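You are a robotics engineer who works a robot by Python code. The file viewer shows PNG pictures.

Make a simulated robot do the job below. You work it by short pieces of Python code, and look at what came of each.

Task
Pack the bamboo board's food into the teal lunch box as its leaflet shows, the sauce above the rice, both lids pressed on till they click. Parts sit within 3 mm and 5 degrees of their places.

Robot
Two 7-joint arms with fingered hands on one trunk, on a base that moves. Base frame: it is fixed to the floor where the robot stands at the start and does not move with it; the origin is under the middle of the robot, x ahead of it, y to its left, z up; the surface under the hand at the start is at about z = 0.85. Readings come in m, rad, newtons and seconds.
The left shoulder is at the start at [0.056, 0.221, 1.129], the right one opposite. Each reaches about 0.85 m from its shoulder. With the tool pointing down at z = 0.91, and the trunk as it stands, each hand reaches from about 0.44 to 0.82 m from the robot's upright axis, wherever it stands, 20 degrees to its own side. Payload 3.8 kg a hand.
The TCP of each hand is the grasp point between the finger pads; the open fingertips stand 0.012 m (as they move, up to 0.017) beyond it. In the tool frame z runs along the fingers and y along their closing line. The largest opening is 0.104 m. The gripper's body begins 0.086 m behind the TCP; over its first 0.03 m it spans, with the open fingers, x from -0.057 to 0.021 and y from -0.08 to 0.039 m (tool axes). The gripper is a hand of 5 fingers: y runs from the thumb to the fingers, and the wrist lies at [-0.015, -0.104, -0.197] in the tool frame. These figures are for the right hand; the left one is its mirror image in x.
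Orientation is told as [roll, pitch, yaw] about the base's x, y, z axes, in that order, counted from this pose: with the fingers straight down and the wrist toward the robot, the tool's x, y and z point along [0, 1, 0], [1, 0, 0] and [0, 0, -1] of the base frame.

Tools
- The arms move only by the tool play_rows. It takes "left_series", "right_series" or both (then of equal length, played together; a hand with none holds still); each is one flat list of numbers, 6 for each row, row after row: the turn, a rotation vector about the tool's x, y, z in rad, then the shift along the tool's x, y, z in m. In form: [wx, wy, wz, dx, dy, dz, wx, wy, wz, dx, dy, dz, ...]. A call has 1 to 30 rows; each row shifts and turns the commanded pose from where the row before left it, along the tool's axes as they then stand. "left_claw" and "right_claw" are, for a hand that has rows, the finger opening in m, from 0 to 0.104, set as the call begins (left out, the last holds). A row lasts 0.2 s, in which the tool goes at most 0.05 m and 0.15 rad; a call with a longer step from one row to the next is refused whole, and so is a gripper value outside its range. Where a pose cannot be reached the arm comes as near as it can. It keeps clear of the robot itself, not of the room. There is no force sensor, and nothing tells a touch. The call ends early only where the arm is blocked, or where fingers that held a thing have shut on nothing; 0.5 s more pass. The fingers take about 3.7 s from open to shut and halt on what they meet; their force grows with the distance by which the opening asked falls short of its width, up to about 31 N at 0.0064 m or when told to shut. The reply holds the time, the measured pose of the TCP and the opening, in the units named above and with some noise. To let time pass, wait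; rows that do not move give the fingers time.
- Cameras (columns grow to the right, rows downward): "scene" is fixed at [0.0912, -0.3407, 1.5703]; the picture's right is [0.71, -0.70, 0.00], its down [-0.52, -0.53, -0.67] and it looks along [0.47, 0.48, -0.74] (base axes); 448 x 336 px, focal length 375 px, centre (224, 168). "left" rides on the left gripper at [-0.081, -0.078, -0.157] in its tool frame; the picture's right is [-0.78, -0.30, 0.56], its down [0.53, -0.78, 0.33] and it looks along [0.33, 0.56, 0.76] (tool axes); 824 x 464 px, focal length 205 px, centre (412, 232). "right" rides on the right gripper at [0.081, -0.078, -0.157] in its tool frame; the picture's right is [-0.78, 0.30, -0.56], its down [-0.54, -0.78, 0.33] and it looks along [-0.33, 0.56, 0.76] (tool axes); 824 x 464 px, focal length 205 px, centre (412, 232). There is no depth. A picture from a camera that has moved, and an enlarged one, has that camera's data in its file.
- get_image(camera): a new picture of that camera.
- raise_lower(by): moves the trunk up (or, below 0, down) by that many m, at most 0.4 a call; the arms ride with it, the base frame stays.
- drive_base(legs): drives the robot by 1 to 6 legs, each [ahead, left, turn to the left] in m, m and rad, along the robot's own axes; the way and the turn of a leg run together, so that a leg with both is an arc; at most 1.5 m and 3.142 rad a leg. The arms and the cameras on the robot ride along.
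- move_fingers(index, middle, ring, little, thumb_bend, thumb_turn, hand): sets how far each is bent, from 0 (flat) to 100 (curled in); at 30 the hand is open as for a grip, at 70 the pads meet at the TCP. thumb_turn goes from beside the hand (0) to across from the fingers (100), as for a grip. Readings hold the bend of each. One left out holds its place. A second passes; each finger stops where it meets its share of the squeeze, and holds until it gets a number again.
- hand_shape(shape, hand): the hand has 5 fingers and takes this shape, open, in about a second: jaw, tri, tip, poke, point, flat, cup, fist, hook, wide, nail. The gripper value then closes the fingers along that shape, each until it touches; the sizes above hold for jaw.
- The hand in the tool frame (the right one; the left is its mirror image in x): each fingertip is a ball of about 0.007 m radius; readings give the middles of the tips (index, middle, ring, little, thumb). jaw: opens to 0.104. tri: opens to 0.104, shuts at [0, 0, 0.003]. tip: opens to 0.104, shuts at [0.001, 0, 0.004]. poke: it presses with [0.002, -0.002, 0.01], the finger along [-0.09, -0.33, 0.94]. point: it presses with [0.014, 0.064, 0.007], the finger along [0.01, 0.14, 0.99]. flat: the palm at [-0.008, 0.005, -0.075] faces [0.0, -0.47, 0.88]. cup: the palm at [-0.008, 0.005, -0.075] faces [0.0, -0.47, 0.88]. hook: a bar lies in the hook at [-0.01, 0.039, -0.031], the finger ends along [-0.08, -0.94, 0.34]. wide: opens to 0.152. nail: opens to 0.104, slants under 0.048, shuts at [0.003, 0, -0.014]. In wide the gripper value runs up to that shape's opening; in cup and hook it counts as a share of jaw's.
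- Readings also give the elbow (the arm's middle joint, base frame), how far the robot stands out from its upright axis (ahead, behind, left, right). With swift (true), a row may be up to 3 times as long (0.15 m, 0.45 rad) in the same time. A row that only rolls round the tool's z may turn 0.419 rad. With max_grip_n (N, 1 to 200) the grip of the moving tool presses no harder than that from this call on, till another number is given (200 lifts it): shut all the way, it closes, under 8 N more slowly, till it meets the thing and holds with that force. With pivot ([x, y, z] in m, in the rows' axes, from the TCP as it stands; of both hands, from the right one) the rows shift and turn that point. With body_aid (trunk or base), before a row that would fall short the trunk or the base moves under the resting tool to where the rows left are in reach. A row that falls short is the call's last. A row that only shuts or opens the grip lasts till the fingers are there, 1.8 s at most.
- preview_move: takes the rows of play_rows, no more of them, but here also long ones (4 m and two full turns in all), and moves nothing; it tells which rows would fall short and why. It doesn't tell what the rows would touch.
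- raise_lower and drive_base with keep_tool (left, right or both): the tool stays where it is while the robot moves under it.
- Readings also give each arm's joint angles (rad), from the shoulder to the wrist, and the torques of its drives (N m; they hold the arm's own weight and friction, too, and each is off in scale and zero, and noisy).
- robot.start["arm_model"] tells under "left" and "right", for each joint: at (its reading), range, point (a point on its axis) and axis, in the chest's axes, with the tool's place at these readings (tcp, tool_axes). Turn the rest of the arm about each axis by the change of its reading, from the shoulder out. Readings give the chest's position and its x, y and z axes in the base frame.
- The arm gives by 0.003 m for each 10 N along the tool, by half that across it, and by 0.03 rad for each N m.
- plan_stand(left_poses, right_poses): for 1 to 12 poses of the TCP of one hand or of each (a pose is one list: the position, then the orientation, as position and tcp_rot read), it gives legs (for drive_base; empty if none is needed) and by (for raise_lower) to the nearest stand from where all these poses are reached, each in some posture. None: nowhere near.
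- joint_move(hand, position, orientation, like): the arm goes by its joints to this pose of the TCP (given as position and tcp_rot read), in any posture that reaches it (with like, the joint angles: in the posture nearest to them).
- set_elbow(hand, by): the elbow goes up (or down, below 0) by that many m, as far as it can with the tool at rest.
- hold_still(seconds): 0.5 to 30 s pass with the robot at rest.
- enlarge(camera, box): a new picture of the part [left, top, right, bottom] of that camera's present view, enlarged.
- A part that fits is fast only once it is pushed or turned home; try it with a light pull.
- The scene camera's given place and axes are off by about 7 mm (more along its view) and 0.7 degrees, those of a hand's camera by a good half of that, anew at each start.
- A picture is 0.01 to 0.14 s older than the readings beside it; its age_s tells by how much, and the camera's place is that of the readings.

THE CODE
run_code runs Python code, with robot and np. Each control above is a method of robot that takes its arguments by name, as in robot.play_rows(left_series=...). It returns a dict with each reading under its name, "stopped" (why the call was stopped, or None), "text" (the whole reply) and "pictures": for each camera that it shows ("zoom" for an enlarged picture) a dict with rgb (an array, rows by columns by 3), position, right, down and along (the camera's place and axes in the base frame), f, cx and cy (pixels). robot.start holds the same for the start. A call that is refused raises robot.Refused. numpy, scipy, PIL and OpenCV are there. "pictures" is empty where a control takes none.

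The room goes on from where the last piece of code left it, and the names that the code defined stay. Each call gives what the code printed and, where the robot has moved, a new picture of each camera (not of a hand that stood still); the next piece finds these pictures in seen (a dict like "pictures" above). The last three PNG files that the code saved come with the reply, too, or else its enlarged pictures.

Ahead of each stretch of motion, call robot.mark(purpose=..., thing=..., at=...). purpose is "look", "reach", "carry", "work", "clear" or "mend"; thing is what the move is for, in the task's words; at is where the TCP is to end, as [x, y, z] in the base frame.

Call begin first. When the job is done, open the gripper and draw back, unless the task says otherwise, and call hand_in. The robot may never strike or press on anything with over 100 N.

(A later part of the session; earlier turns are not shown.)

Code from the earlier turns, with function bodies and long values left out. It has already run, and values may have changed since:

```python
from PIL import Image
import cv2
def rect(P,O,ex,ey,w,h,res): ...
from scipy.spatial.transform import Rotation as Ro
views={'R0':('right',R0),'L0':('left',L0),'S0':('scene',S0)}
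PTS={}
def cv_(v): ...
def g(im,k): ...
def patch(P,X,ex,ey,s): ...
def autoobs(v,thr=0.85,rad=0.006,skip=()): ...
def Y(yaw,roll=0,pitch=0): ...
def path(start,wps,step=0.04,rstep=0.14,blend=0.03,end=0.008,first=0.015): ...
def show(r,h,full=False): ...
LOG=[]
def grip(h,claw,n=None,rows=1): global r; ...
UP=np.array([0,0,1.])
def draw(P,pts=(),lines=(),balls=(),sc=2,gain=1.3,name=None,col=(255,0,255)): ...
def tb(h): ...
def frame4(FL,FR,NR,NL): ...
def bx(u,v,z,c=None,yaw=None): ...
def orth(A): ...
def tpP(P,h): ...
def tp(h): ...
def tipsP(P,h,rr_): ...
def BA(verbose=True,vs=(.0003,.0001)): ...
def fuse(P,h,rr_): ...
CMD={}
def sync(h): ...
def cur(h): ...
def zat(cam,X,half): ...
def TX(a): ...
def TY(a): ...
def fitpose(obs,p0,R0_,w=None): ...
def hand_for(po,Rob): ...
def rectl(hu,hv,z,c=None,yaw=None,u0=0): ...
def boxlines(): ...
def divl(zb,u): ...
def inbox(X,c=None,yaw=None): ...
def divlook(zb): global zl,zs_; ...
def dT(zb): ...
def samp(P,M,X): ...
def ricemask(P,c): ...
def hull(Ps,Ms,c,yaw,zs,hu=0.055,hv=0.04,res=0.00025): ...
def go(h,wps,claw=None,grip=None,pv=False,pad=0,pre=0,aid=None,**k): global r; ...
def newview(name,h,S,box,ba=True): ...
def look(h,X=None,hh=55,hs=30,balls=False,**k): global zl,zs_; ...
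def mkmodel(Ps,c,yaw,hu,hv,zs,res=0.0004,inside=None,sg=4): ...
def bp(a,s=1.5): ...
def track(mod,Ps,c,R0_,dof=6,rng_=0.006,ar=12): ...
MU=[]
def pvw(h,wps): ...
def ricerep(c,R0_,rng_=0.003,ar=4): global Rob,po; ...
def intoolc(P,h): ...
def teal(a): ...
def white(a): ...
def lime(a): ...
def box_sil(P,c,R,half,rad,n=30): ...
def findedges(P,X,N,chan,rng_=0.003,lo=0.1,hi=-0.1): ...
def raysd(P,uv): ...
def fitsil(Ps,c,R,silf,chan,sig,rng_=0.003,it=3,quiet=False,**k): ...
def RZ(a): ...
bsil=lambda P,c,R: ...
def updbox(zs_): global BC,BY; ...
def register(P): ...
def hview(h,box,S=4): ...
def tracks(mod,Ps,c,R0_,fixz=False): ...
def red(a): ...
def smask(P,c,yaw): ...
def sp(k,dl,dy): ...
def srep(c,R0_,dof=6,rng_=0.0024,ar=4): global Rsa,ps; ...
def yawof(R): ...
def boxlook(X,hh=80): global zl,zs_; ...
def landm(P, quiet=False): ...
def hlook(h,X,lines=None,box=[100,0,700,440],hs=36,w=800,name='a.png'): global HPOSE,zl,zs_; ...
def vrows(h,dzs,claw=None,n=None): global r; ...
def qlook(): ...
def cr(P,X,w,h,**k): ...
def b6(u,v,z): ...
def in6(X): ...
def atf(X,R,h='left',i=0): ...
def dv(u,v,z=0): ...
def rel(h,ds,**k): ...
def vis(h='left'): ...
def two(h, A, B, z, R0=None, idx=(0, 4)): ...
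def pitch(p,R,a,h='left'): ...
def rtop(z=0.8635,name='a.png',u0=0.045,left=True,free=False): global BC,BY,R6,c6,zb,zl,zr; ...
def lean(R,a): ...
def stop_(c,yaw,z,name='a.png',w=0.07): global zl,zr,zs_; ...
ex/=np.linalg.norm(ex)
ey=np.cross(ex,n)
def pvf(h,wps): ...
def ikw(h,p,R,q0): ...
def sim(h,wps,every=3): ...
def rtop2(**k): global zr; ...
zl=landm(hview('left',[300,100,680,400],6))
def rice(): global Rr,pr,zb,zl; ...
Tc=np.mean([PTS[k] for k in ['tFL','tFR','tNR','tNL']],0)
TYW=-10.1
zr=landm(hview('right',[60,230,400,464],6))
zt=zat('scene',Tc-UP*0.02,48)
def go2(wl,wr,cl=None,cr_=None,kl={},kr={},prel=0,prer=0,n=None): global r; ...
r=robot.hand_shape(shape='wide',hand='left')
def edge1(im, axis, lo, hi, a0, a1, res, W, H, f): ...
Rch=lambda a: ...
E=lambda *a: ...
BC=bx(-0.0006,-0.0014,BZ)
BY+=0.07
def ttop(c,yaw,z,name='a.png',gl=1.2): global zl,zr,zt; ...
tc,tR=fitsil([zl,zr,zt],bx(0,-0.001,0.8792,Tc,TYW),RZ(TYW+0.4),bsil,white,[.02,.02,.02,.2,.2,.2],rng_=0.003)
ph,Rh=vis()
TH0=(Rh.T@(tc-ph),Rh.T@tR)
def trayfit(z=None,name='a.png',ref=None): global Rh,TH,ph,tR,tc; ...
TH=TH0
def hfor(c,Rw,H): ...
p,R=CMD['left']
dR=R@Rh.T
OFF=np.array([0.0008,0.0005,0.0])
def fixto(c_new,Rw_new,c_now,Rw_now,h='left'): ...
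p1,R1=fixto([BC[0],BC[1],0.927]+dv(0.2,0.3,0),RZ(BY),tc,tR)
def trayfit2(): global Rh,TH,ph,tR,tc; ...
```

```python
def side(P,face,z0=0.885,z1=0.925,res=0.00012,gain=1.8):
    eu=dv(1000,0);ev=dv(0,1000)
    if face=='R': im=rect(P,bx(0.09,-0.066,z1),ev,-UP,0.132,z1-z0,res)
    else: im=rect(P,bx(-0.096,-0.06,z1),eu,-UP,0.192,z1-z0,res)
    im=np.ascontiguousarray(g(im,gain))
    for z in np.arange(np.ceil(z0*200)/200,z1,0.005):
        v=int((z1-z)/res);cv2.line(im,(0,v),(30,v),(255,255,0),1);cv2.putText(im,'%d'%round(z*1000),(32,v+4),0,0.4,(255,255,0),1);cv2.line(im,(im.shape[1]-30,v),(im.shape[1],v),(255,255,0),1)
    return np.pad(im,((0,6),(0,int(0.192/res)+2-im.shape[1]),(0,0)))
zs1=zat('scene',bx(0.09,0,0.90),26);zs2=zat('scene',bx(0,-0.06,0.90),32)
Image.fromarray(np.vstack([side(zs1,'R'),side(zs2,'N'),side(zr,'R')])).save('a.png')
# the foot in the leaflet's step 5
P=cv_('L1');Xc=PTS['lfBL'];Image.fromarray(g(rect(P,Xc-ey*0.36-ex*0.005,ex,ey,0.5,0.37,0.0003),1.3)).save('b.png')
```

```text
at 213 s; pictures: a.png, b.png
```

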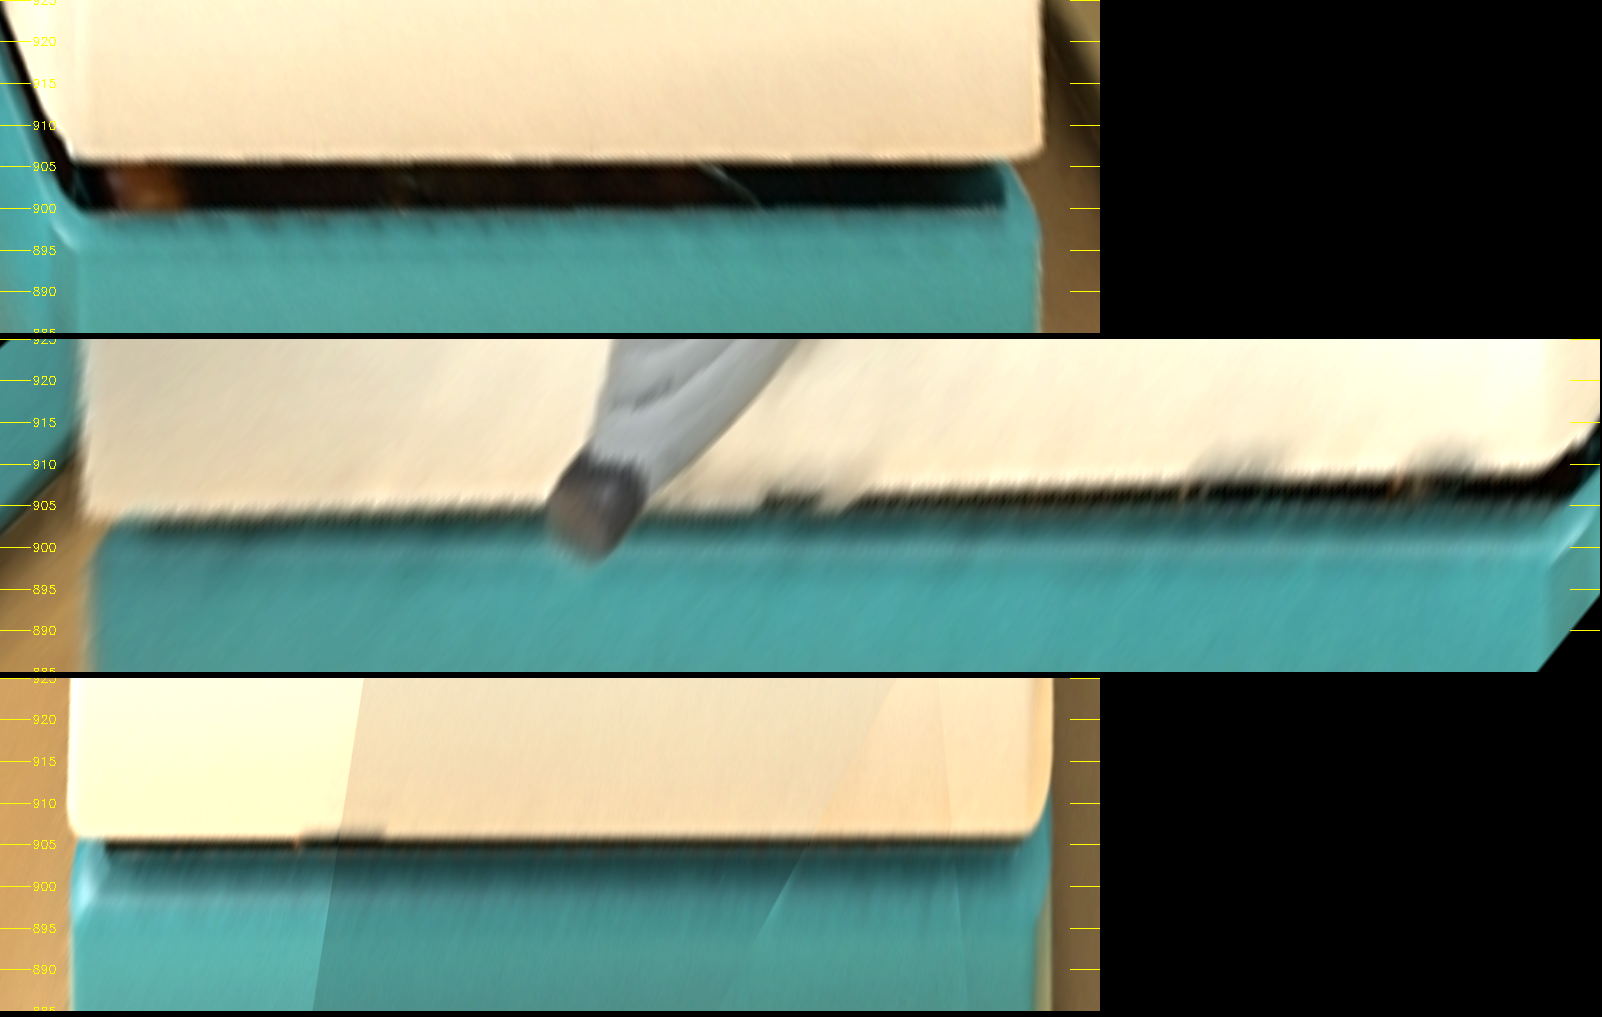

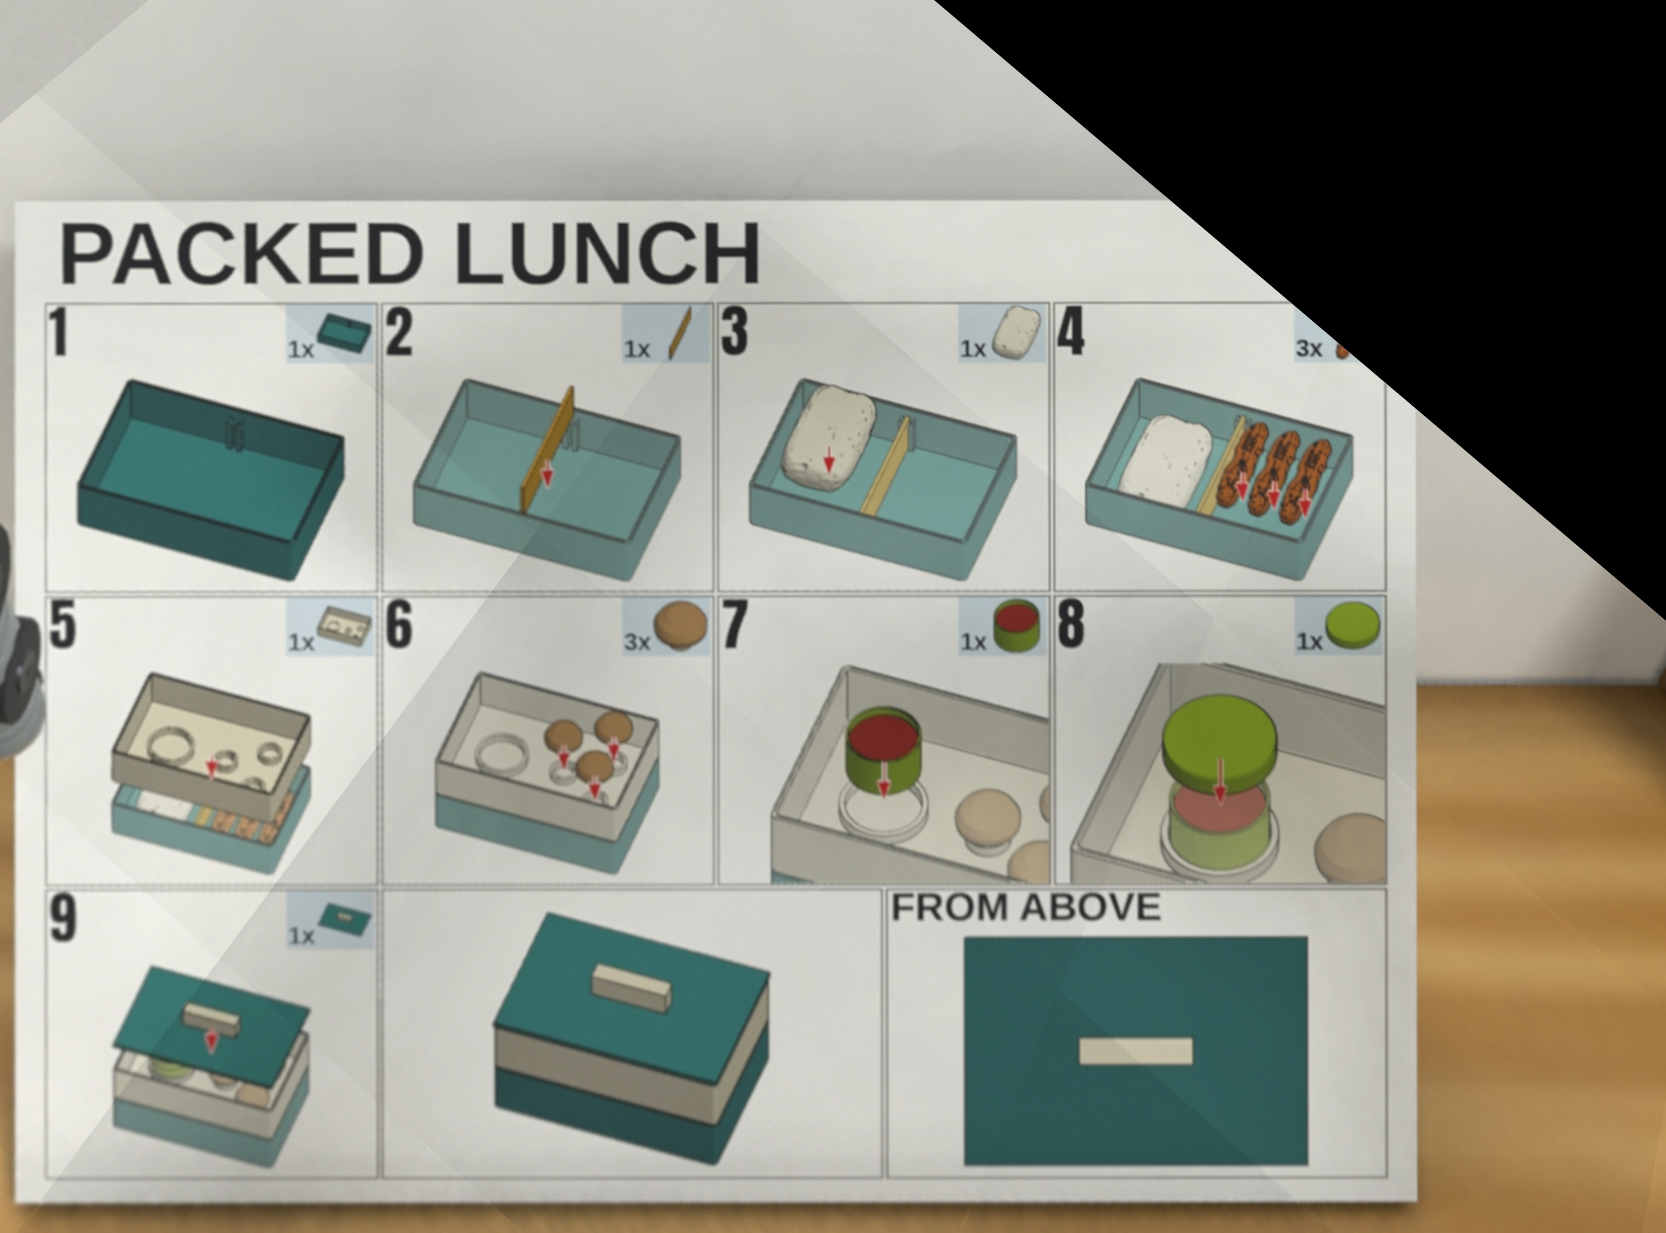

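```python
p1,R1=fixto([BC[0],BC[1],0.9205]+dv(0.5,0.2,0),RZ(BY),tc,tR)
go('left',[(p1,R1)],step=0.002,first=0.002,end=0.0015)
trayfit2()
def sides(z0=0.885,z1=0.925,name='b.png'):
    zm=(z0+z1)/2
    zs1=zat('scene',bx(0.09,0,zm),26);zs2=zat('scene',bx(0,-0.06,zm),32)
    Image.fromarray(np.vstack([side(zs1,'R',z0,z1,gain=1.5),side(zs2,'N',z0,z1,gain=1.5),side(zr,'R',z0,z1,gain=1.5)])).save(name)
sides()
```

```text
t 214.1 stop None left [0.5031 0.0612 0.9309] [ -0.57   0.   -14.04] w 0.1159 bend [26.0, 27.0, 27.0, 30.0, 10.0, 97.0]
  q [1.854, 0.759, -1.684, 2.365, 0.974, -1.602, 1.766] tq [11.83, -0.53, 7.9, 0.59, -0.73, -0.26, 0.06] chest [0.1082, 0.1454, 1.1366]
  tips [[-0.006, 0.0667, -0.0008], [0.0107, 0.0636, -0.0001], [0.0273, 0.0638, -0.0032], [0.0433, 0.0564, -0.0188], [0.0005, -0.0679, -0.0019]]
  rows 5 err mm [-0.2  0.4  1. ] [-0.23  0.16  0.26]
sil n [108, 30, 85] dx [ 0.39 -0.02 -0.59] [ 0.61 -0.08 -0.22] res mean/med -0.23 0.4
vision-cmd [0.2 0.1 0.7] [array([ 11.6,  67.8, 931.8]), array([ -5.2,  64.9, 931. ]), array([  3.6, -66.7, 932.8])]
in hand change [0.2 0.5 2. ] [-0.08  0.73 -0.04]
[  0.8227   0.1753 919.9932] [ 0.2798  0.0226 -0.0059]
at 214 s; pictures: scene, left, a.png, b.png
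```

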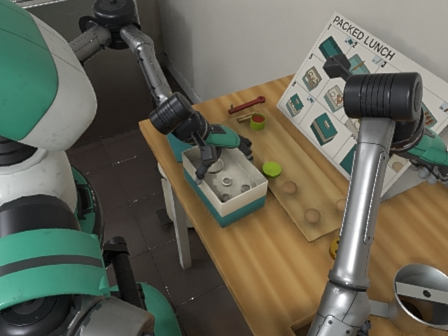

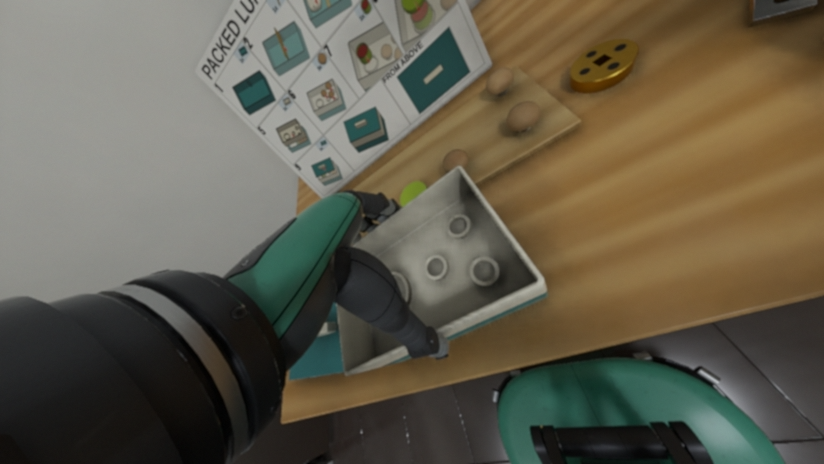

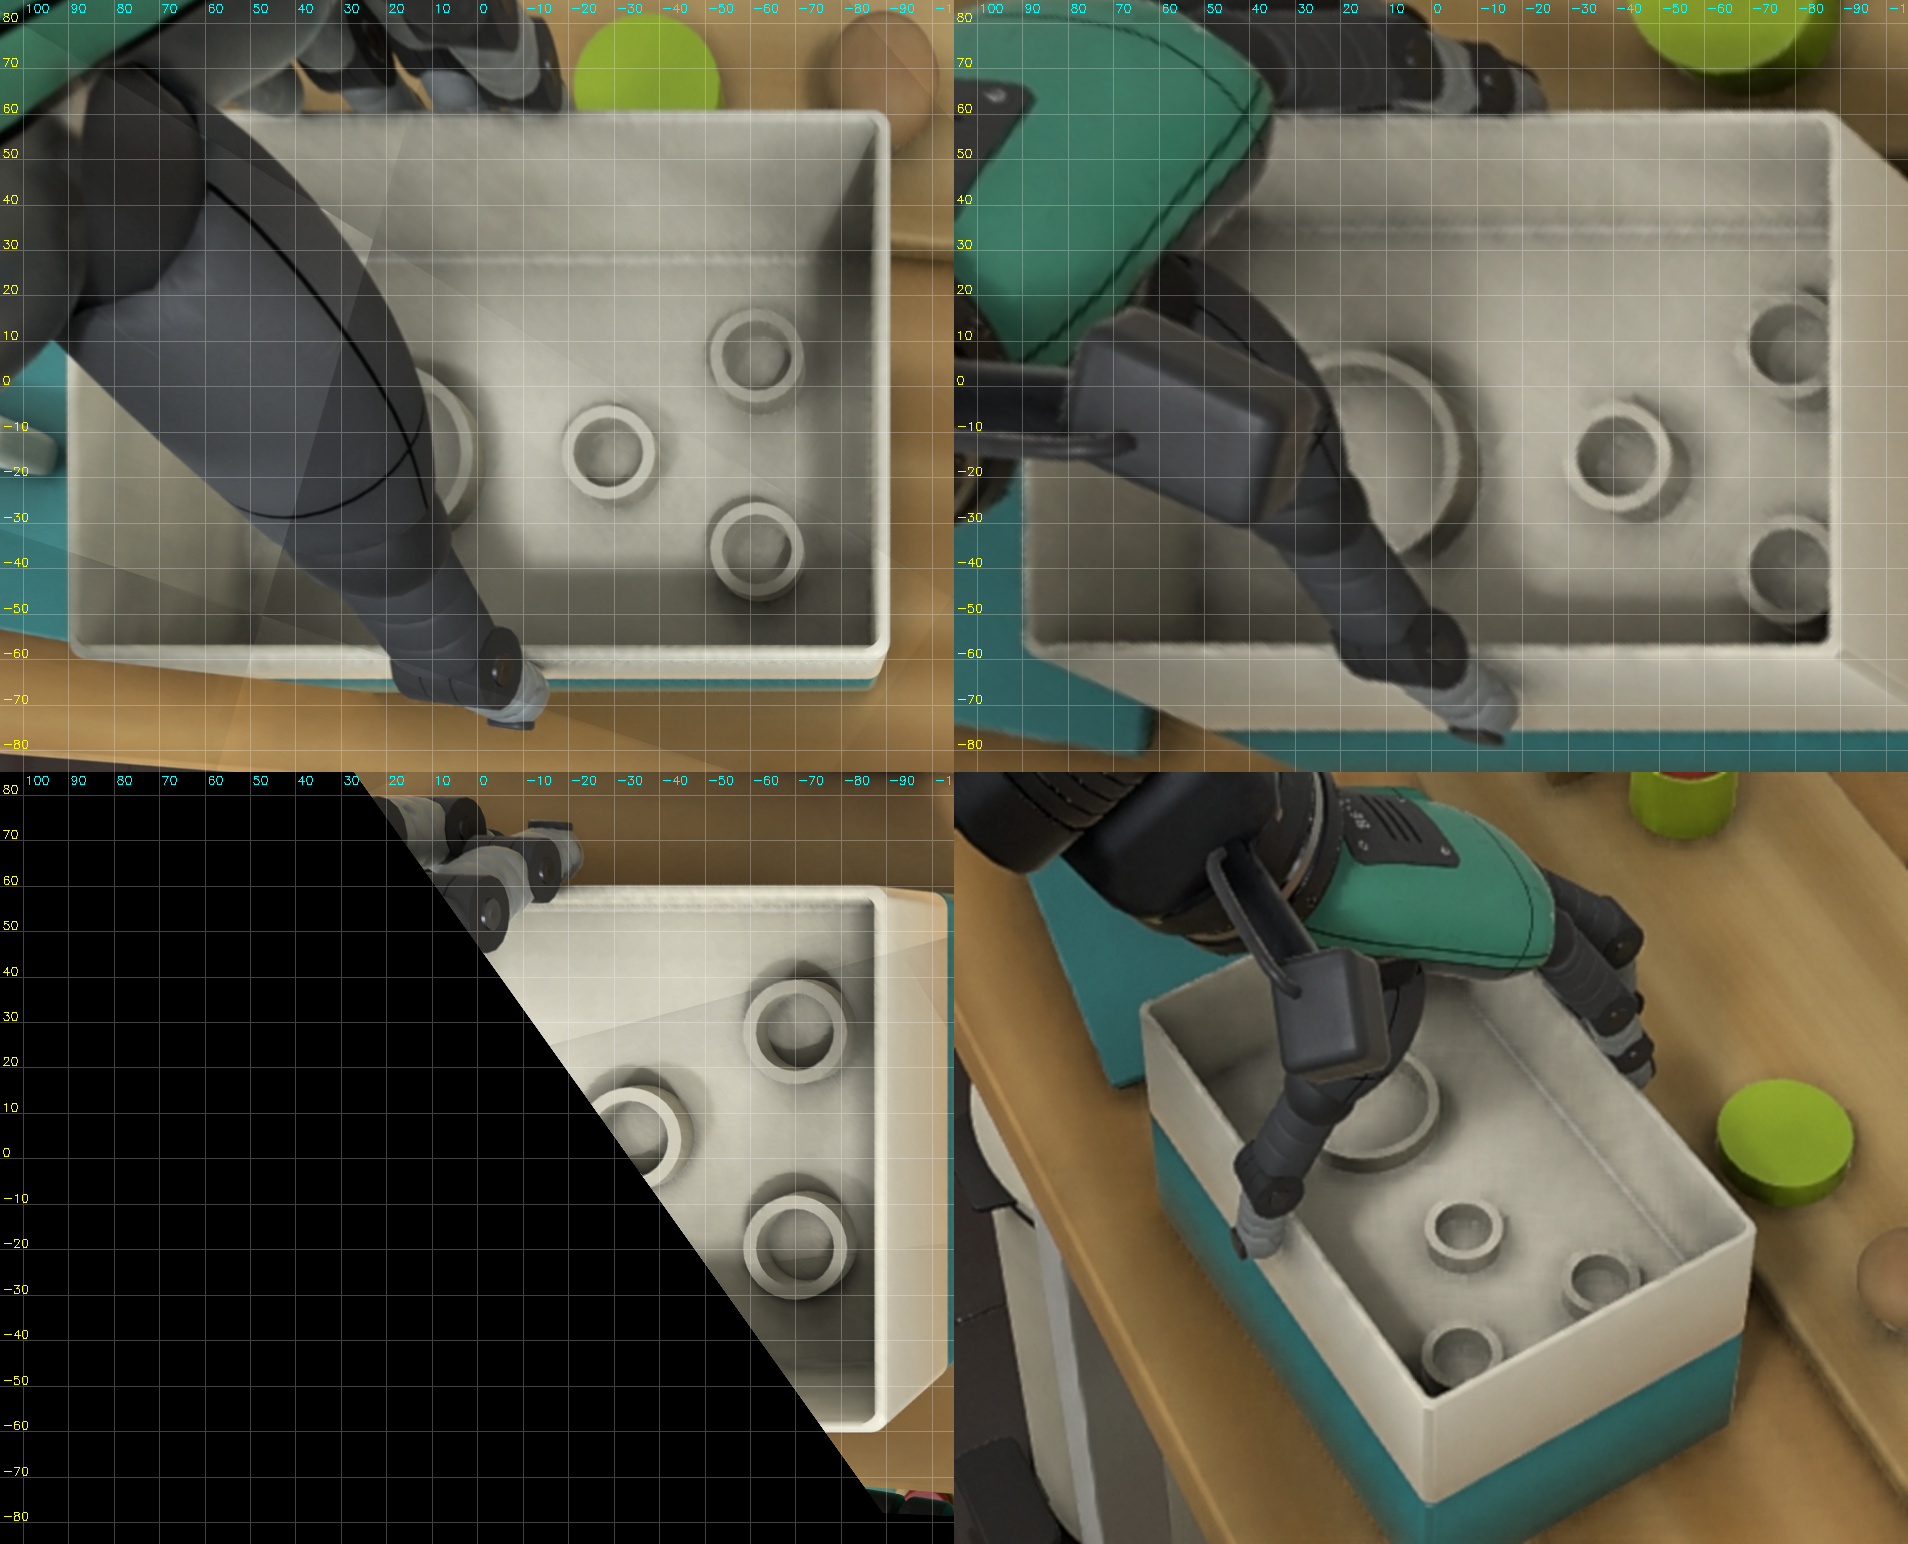

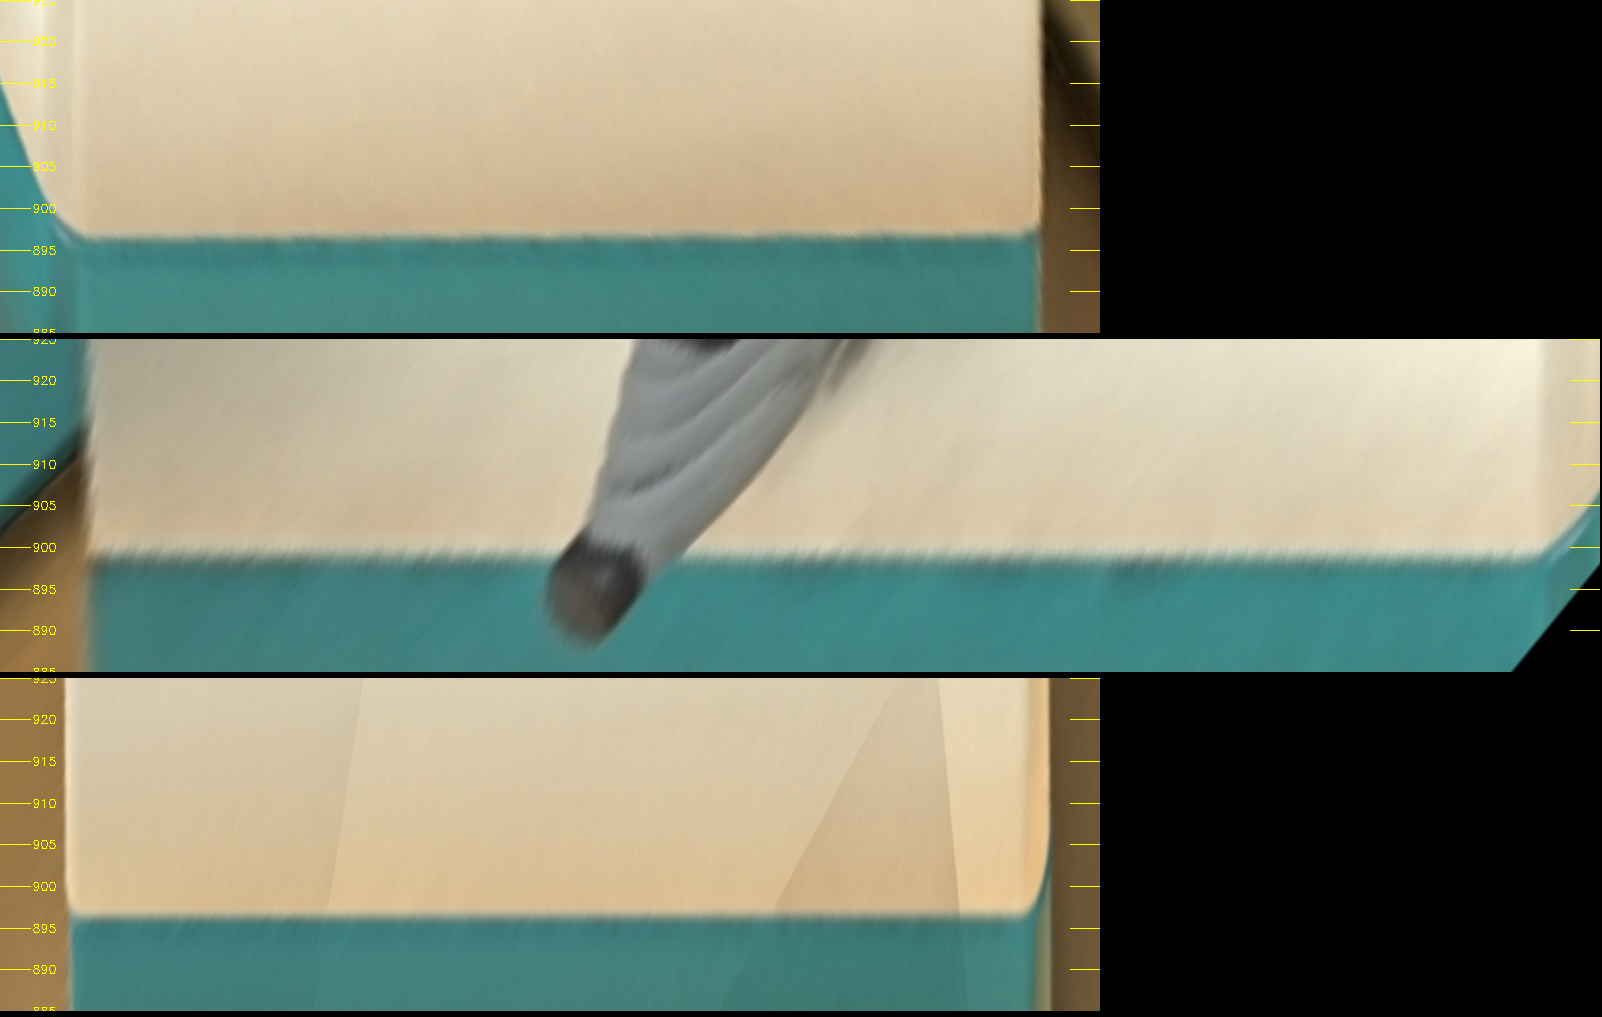

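```python
import inspect
show(r,'left');print(CMD['left'])
```

```text
t 214.1 stop None left [0.5031 0.0612 0.9309] [ -0.57   0.   -14.04] w 0.1159 bend [26.0, 27.0, 27.0, 30.0, 10.0, 97.0]
  q [1.854, 0.759, -1.684, 2.365, 0.974, -1.602, 1.766] tq [11.83, -0.53, 7.9, 0.59, -0.73, -0.26, 0.06] chest [0.1082, 0.1454, 1.1366]
  tips [[-0.006, 0.0667, -0.0008], [0.0107, 0.0636, -0.0001], [0.0273, 0.0638, -0.0032], [0.0433, 0.0564, -0.0188], [0.0005, -0.0679, -0.0019]]
(array([0.5026, 0.0607, 0.9302]), array([[ 0.2453,  0.9695,  0.0016],
       [ 0.9694, -0.2453, -0.0047],
       [-0.0042,  0.0027, -1.    ]]))
at 214 s; pictures: none, as the robot has not moved
```

```python
robot.mark(purpose="carry",thing="white tray",at=[float(x) for x in CMD['left'][0]-UP*0.0016])
vrows('left',[-0.0008,-0.0008,0])
ttop(BC,BY,0.940);sides()
```

```text
t 214.8 stop None left [0.5032 0.0612 0.9306] [ -0.46   0.   -14.04] w 0.1159 bend [26.0, 27.0, 27.0, 30.0, 10.0, 97.0]
  q [1.852, 0.757, -1.684, 2.363, 0.976, -1.6, 1.763] tq [10.58, -0.28, 7.66, 0.55, -0.54, -0.28, -0.05] chest [0.108, 0.1455, 1.1366]
  tips [[-0.006, 0.0667, -0.0008], [0.0107, 0.0636, -0.0001], [0.0273, 0.0638, -0.0032], [0.0433, 0.0564, -0.0188], [0.0005, -0.0679, -0.0019]]
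at 215 s; pictures: scene, a.png, b.png
```

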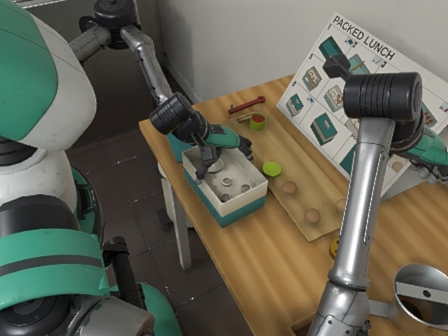

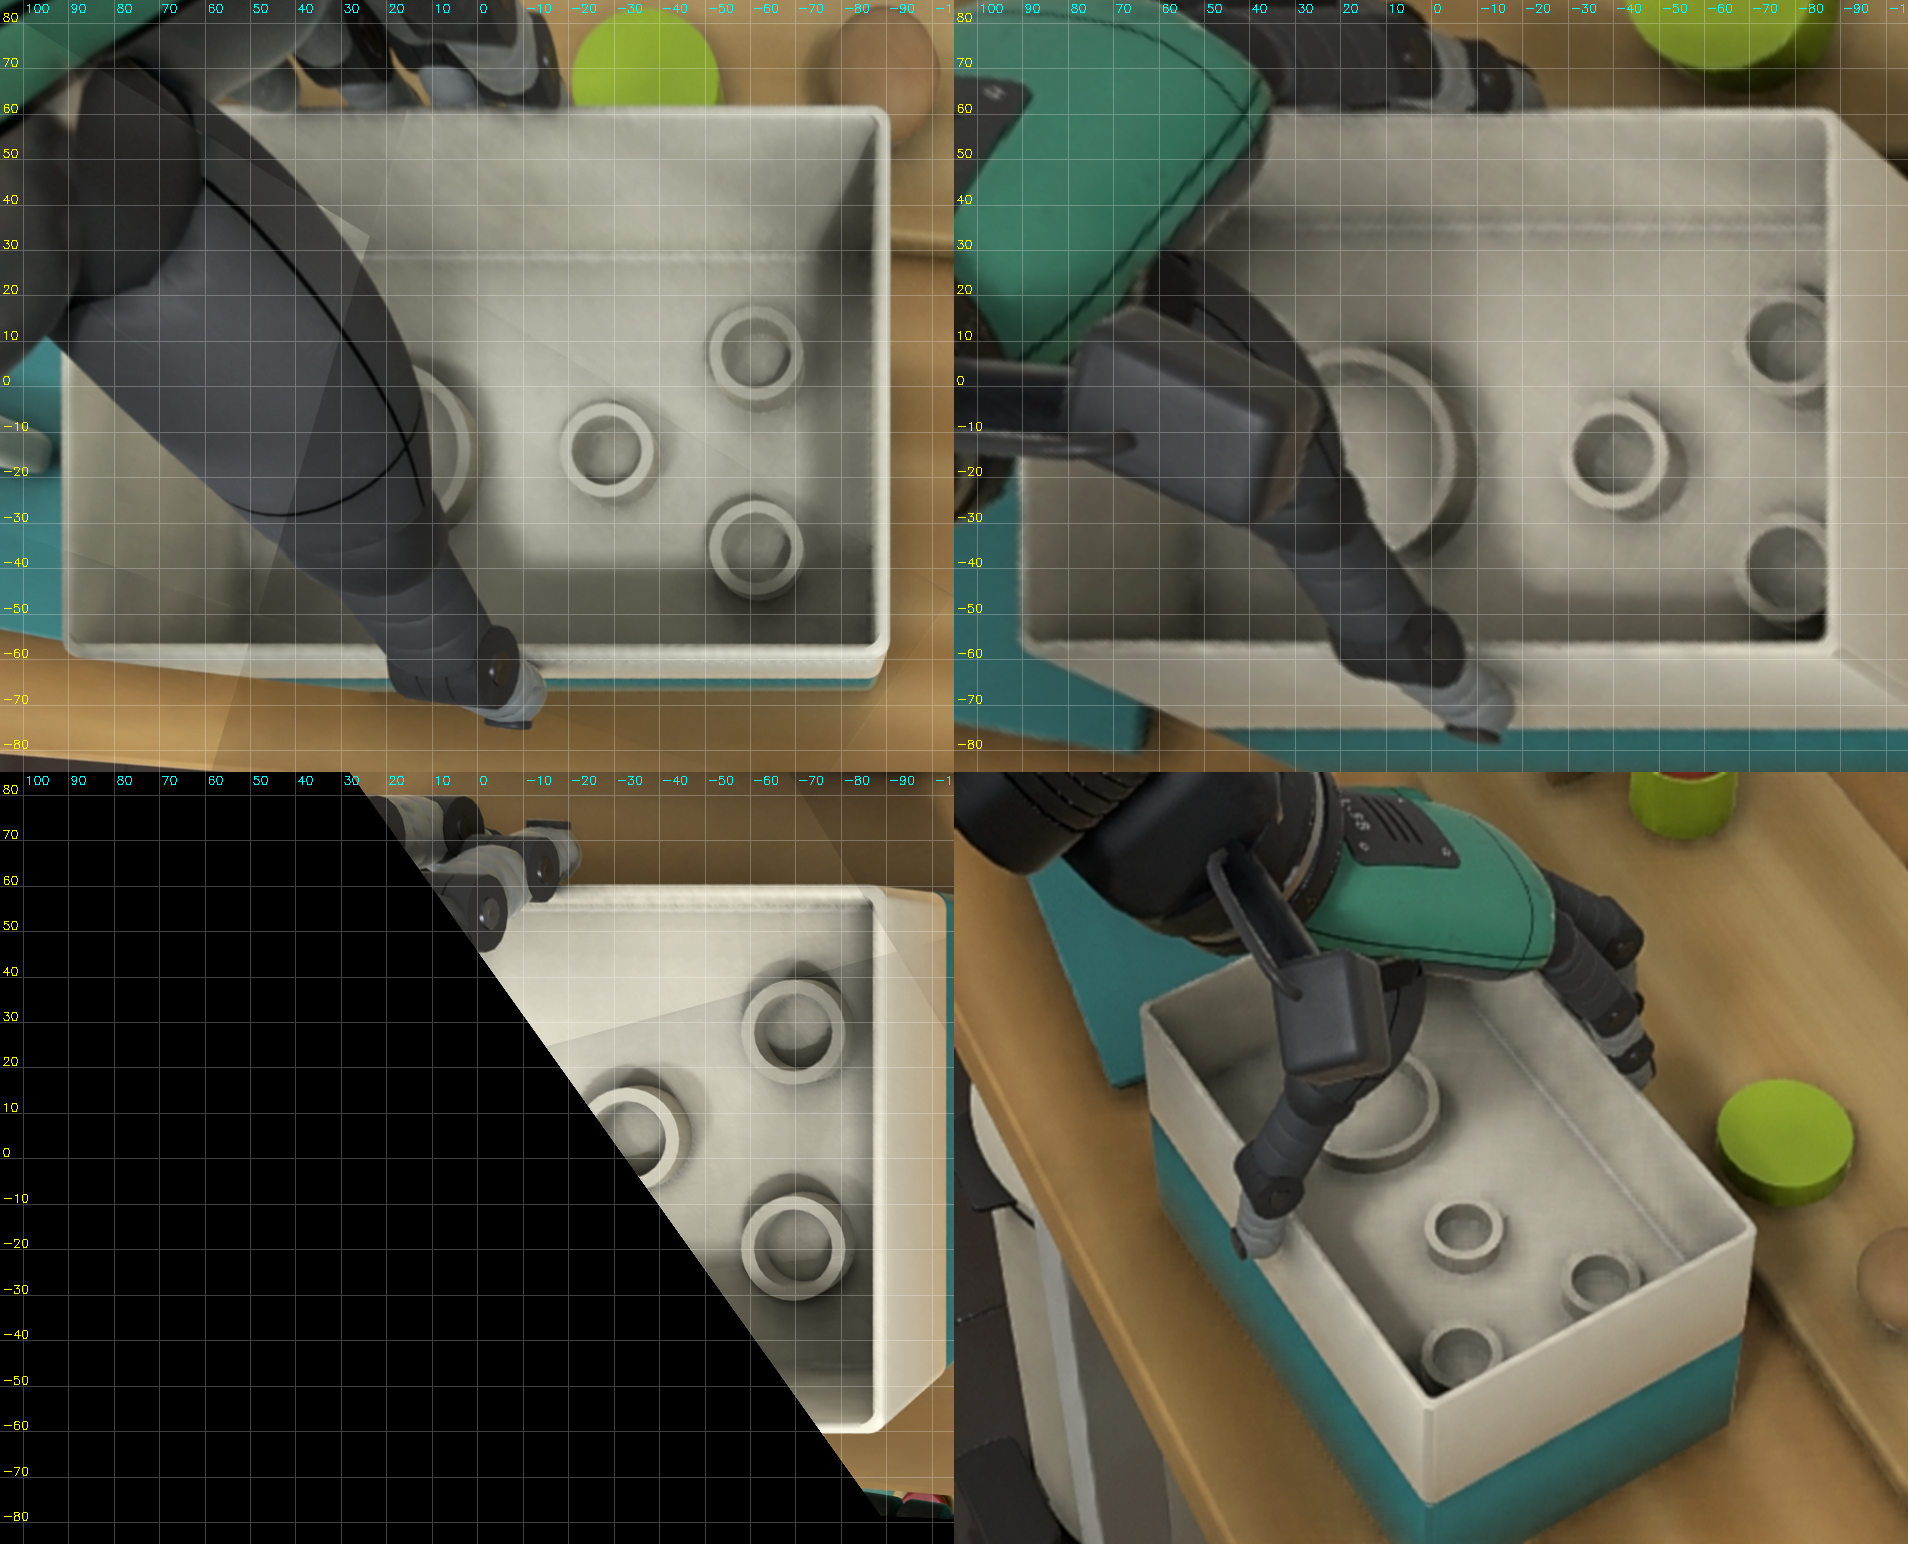

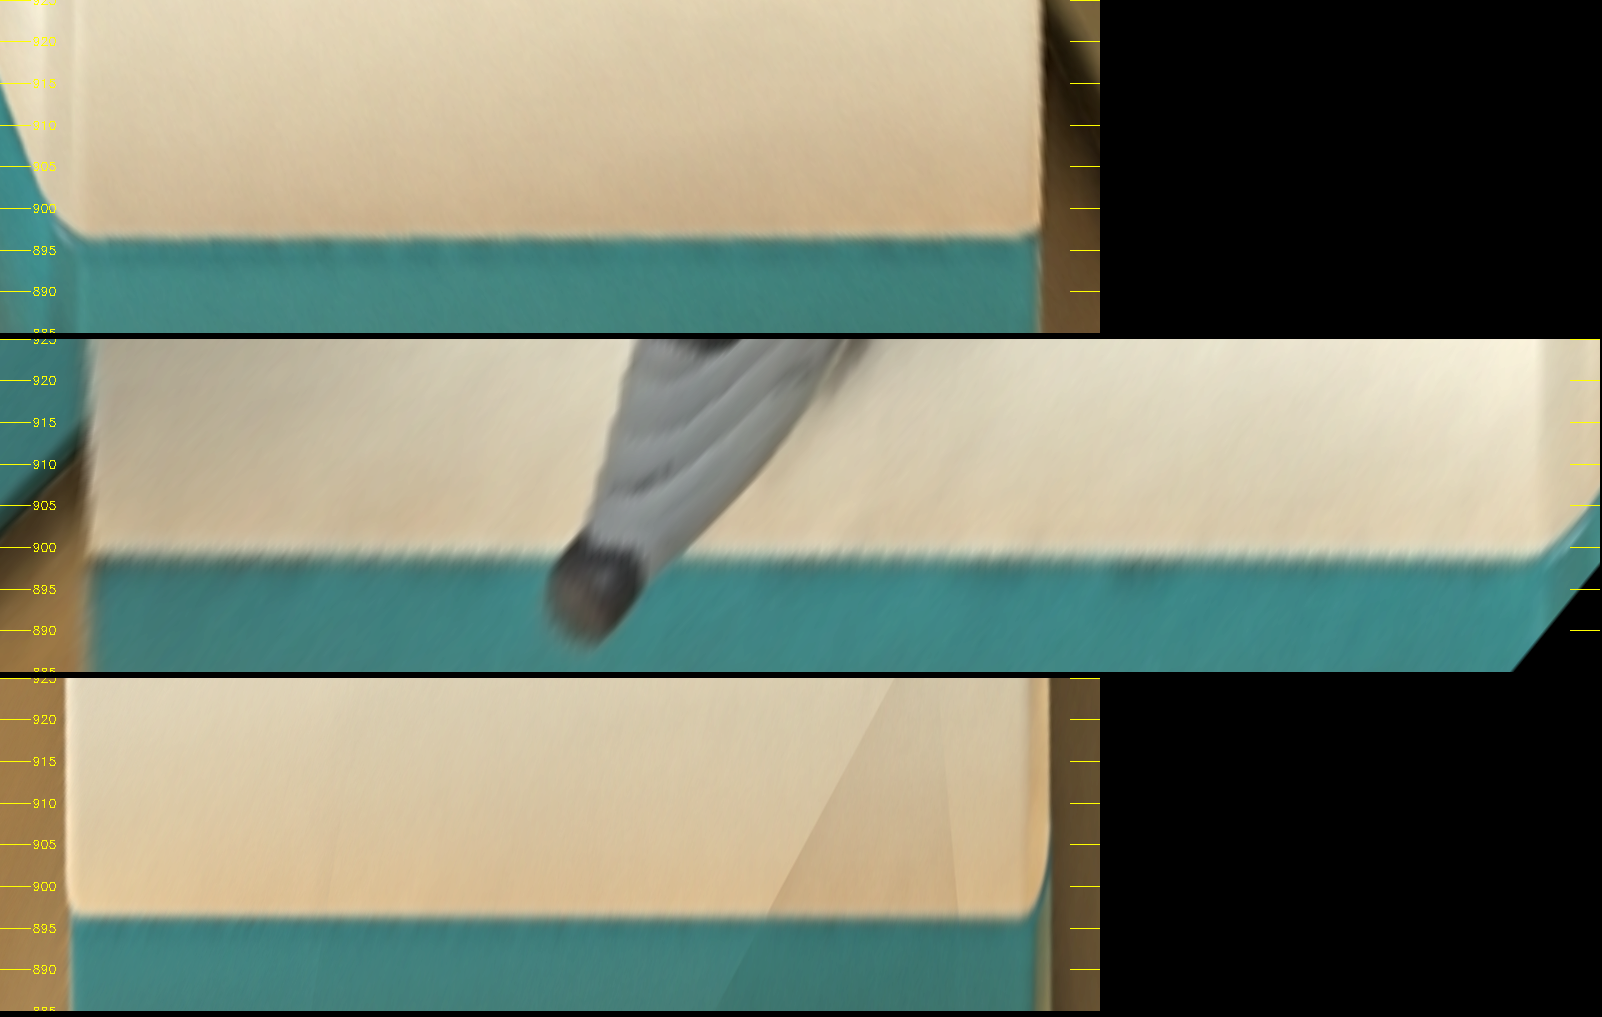

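```python
print(MU)
ims=[];ZM={}
for i in range(3):
    X=np.r_[MU[i][:2],0.8783];row=[]
    for cam,half in (('scene',22),('left',22),('right',26)):
        P=zat(cam,X,half);ZM[(i,cam)]=P
        d=X-P['position'];print(i,cam,np.linalg.norm(d).round(3),np.degrees(np.arcsin(-d[2]/np.linalg.norm(d))).round(1),P['rgb'].shape)
        d/=np.linalg.norm(d);ex=np.cross(d,UP);ex/=np.linalg.norm(ex);ey=np.cross(d,ex)
        row.append(g(rect(P,X-ex*0.035-ey*0.03,ex,ey,0.07,0.06,0.00012),1.3))
    ims.append(np.hstack(row))
Image.fromarray(np.vstack(ims)).save('a.png')
for v in views:
    P=cv_(v);print(v,[(np.linalg.norm(np.r_[m[:2],0.8783]-P['position']).round(3),np.degrees(np.arcsin((P['position'][2]-0.8783)/np.linalg.norm(np.r_[m[:2],0.8783]-P['position']))).round(0)) for m in MU])
S=set()
for L_ in LOG:
    b=L_['left_bend'];T=L_['left_fingertips'];S.add(('i',b[0],tuple(T[0])));S.add(('t',b[4],b[5],tuple(T[4])))
for s in sorted([s for s in S if s[0]=='i'])[::3]: print(s)
for s in sorted([s for s in S if s[0]=='t'])[::3]: print(s)
```

```text
[array([ 0.607 , -0.0531,  0.8783]), array([ 0.579 , -0.1394,  0.8784]), array([ 0.6515, -0.1739,  0.8782])]
0 scene 0.903 49.4 (336, 448, 3)
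0 left 0.298 45.5 (464, 824, 3)
0 right 0.431 70.8 (464, 824, 3)
1 scene 0.864 52.5 (336, 448, 3)
1 left 0.309 43.4 (464, 824, 3)
1 right 0.415 78.9 (464, 824, 3)
2 scene 0.9 49.6 (336, 448, 3)
2 left 0.37 35.0 (464, 824, 3)
2 right 0.436 69.2 (464, 824, 3)
R0 [(np.float64(0.431), np.float64(72.0)), (np.float64(0.419), np.float64(77.0)), (np.float64(0.443), np.float64(67.0))]
L0 [(np.float64(0.506), np.float64(59.0)), (np.float64(0.545), np.float64(53.0)), (np.float64(0.582), np.float64(48.0))]
S0 [(np.float64(0.903), np.float64(49.0)), (np.float64(0.864), np.float64(53.0)), (np.float64(0.9), np.float64(50.0))]
R1 [(np.float64(0.434), np.float64(71.0)), (np.float64(0.417), np.float64(79.0)), (np.float64(0.438), np.float64(69.0))]
L1 [(np.float64(0.471), np.float64(67.0)), (np.float64(0.512), np.float64(58.0)), (np.float64(0.533), np.float64(55.0))]
L2 [(np.float64(0.437), np.float64(51.0)), (np.float64(0.497), np.float64(43.0)), (np.float64(0.525), np.float64(40.0))]
L3 [(np.float64(0.415), np.float64(28.0)), (np.float64(0.496), np.float64(23.0)), (np.float64(0.521), np.float64(22.0))]
L4 [(np.float64(0.37), np.float64(35.0)), (np.float64(0.415), np.float64(30.0)), (np.float64(0.475), np.float64(26.0))]
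L5 [(np.float64(0.21), np.float64(76.0)), (np.float64(0.244), np.float64(57.0)), (np.float64(0.271), np.float64(49.0))]
L6 [(np.float64(0.284), np.float64(39.0)), (np.float64(0.359), np.float64(29.0)), (np.float64(0.371), np.float64(28.0))]
L7 [(np.float64(0.285), np.float64(42.0)), (np.float64(0.275), np.float64(44.0)), (np.float64(0.338), np.float64(34.0))]
('i', 22.0, (-0.0061, 0.0727, -0.0058))
('i', 26.0, (-0.0063, 0.0659, -0.0003))
('i', 32.0, (-0.0095, 0.0537, 0.003))
('i', 33.0, (0.0001, 0.0544, 0.0042))
('i', 35.0, (0.0005, 0.0521, 0.0047))
('i', 37.0, (0.0002, 0.0494, 0.0052))
('i', 38.0, (-0.0005, 0.0484, 0.0042))
('i', 38.0, (-0.0002, 0.0487, 0.0038))
('i', 38.0, (0.0006, 0.048, 0.0039))
('i', 38.0, (0.0015, 0.0479, 0.0047))
('i', 39.0, (-0.0051, 0.0486, 0.0041))
('i', 39.0, (-0.0003, 0.0457, 0.0043))
('i', 39.0, (0.0, 0.0467, 0.0045))
('i', 39.0, (0.0007, 0.0462, 0.0044))
('i', 39.0, (0.0014, 0.0466, 0.0037))
('i', 40.0, (-0.005, 0.0467, 0.0033))
('i', 40.0, (-0.0005, 0.0438, 0.0049))
('i', 41.0, (-0.0001, 0.0426, 0.0042))
('i', 45.0, (-0.009, 0.0399, 0.004))
('i', 50.0, (0.0002, 0.0316, 0.0035))
('i', 53.0, (-0.0093, 0.0297, 0.0036))
('i', 55.0, (0.0, 0.0253, 0.0048))
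('i', 65.0, (-0.009, 0.0137, 0.0043))
('i', 70.0, (-0.0083, 0.0073, 0.0044))
('t', 0.0, 98.0, (0.0008, -0.0687, -0.0037))
('t', 10.0, 97.0, (-0.0004, -0.0672, -0.0021))
('t', 30.0, 97.0, (-0.0006, -0.0607, 0.0021))
('t', 33.0, 97.0, (-0.0002, -0.0546, 0.0031))
('t', 33.0, 98.0, (0.0005, -0.0502, 0.0043))
('t', 35.0, 98.0, (0.0002, -0.0545, 0.0029))
('t', 36.0, 98.0, (-0.0002, -0.0502, 0.0041))
('t', 37.0, 98.0, (0.0004, -0.0488, 0.0052))
('t', 37.0, 99.0, (-0.0001, -0.0496, 0.004))
('t', 37.0, 99.0, (0.0003, -0.0484, 0.0045))
('t', 38.0, 99.0, (-0.0013, -0.047, 0.0034))
('t', 38.0, 99.0, (0.0, -0.0495, 0.0028))
('t', 38.0, 99.0, (0.0013, -0.047, 0.0028))
('t', 39.0, 99.0, (-0.0001, -0.0479, 0.0029))
('t', 39.0, 99.0, (0.0016, -0.0495, 0.0028))
('t', 40.0, 99.0, (0.0004, -0.0487, 0.003))
('t', 40.0, 99.0, (0.0009, -0.0481, 0.0028))
('t', 42.0, 99.0, (-0.0001, -0.0447, 0.0025))
('t', 46.0, 100.0, (0.0004, -0.0355, 0.003))
('t', 49.0, 100.0, (0.0022, -0.0408, 0.0019))
('t', 50.0, 100.0, (0.0034, -0.039, 0.0021))
('t', 51.0, 100.0, (0.0002, -0.0297, 0.003))
('t', 53.0, 100.0, (-0.0006, -0.0261, 0.0024))
('t', 65.0, 100.0, (0.0001, -0.0158, 0.0034))
('t', 70.0, 100.0, (0.0, -0.006, 0.0026))
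at 215 s; pictures: a.png
```

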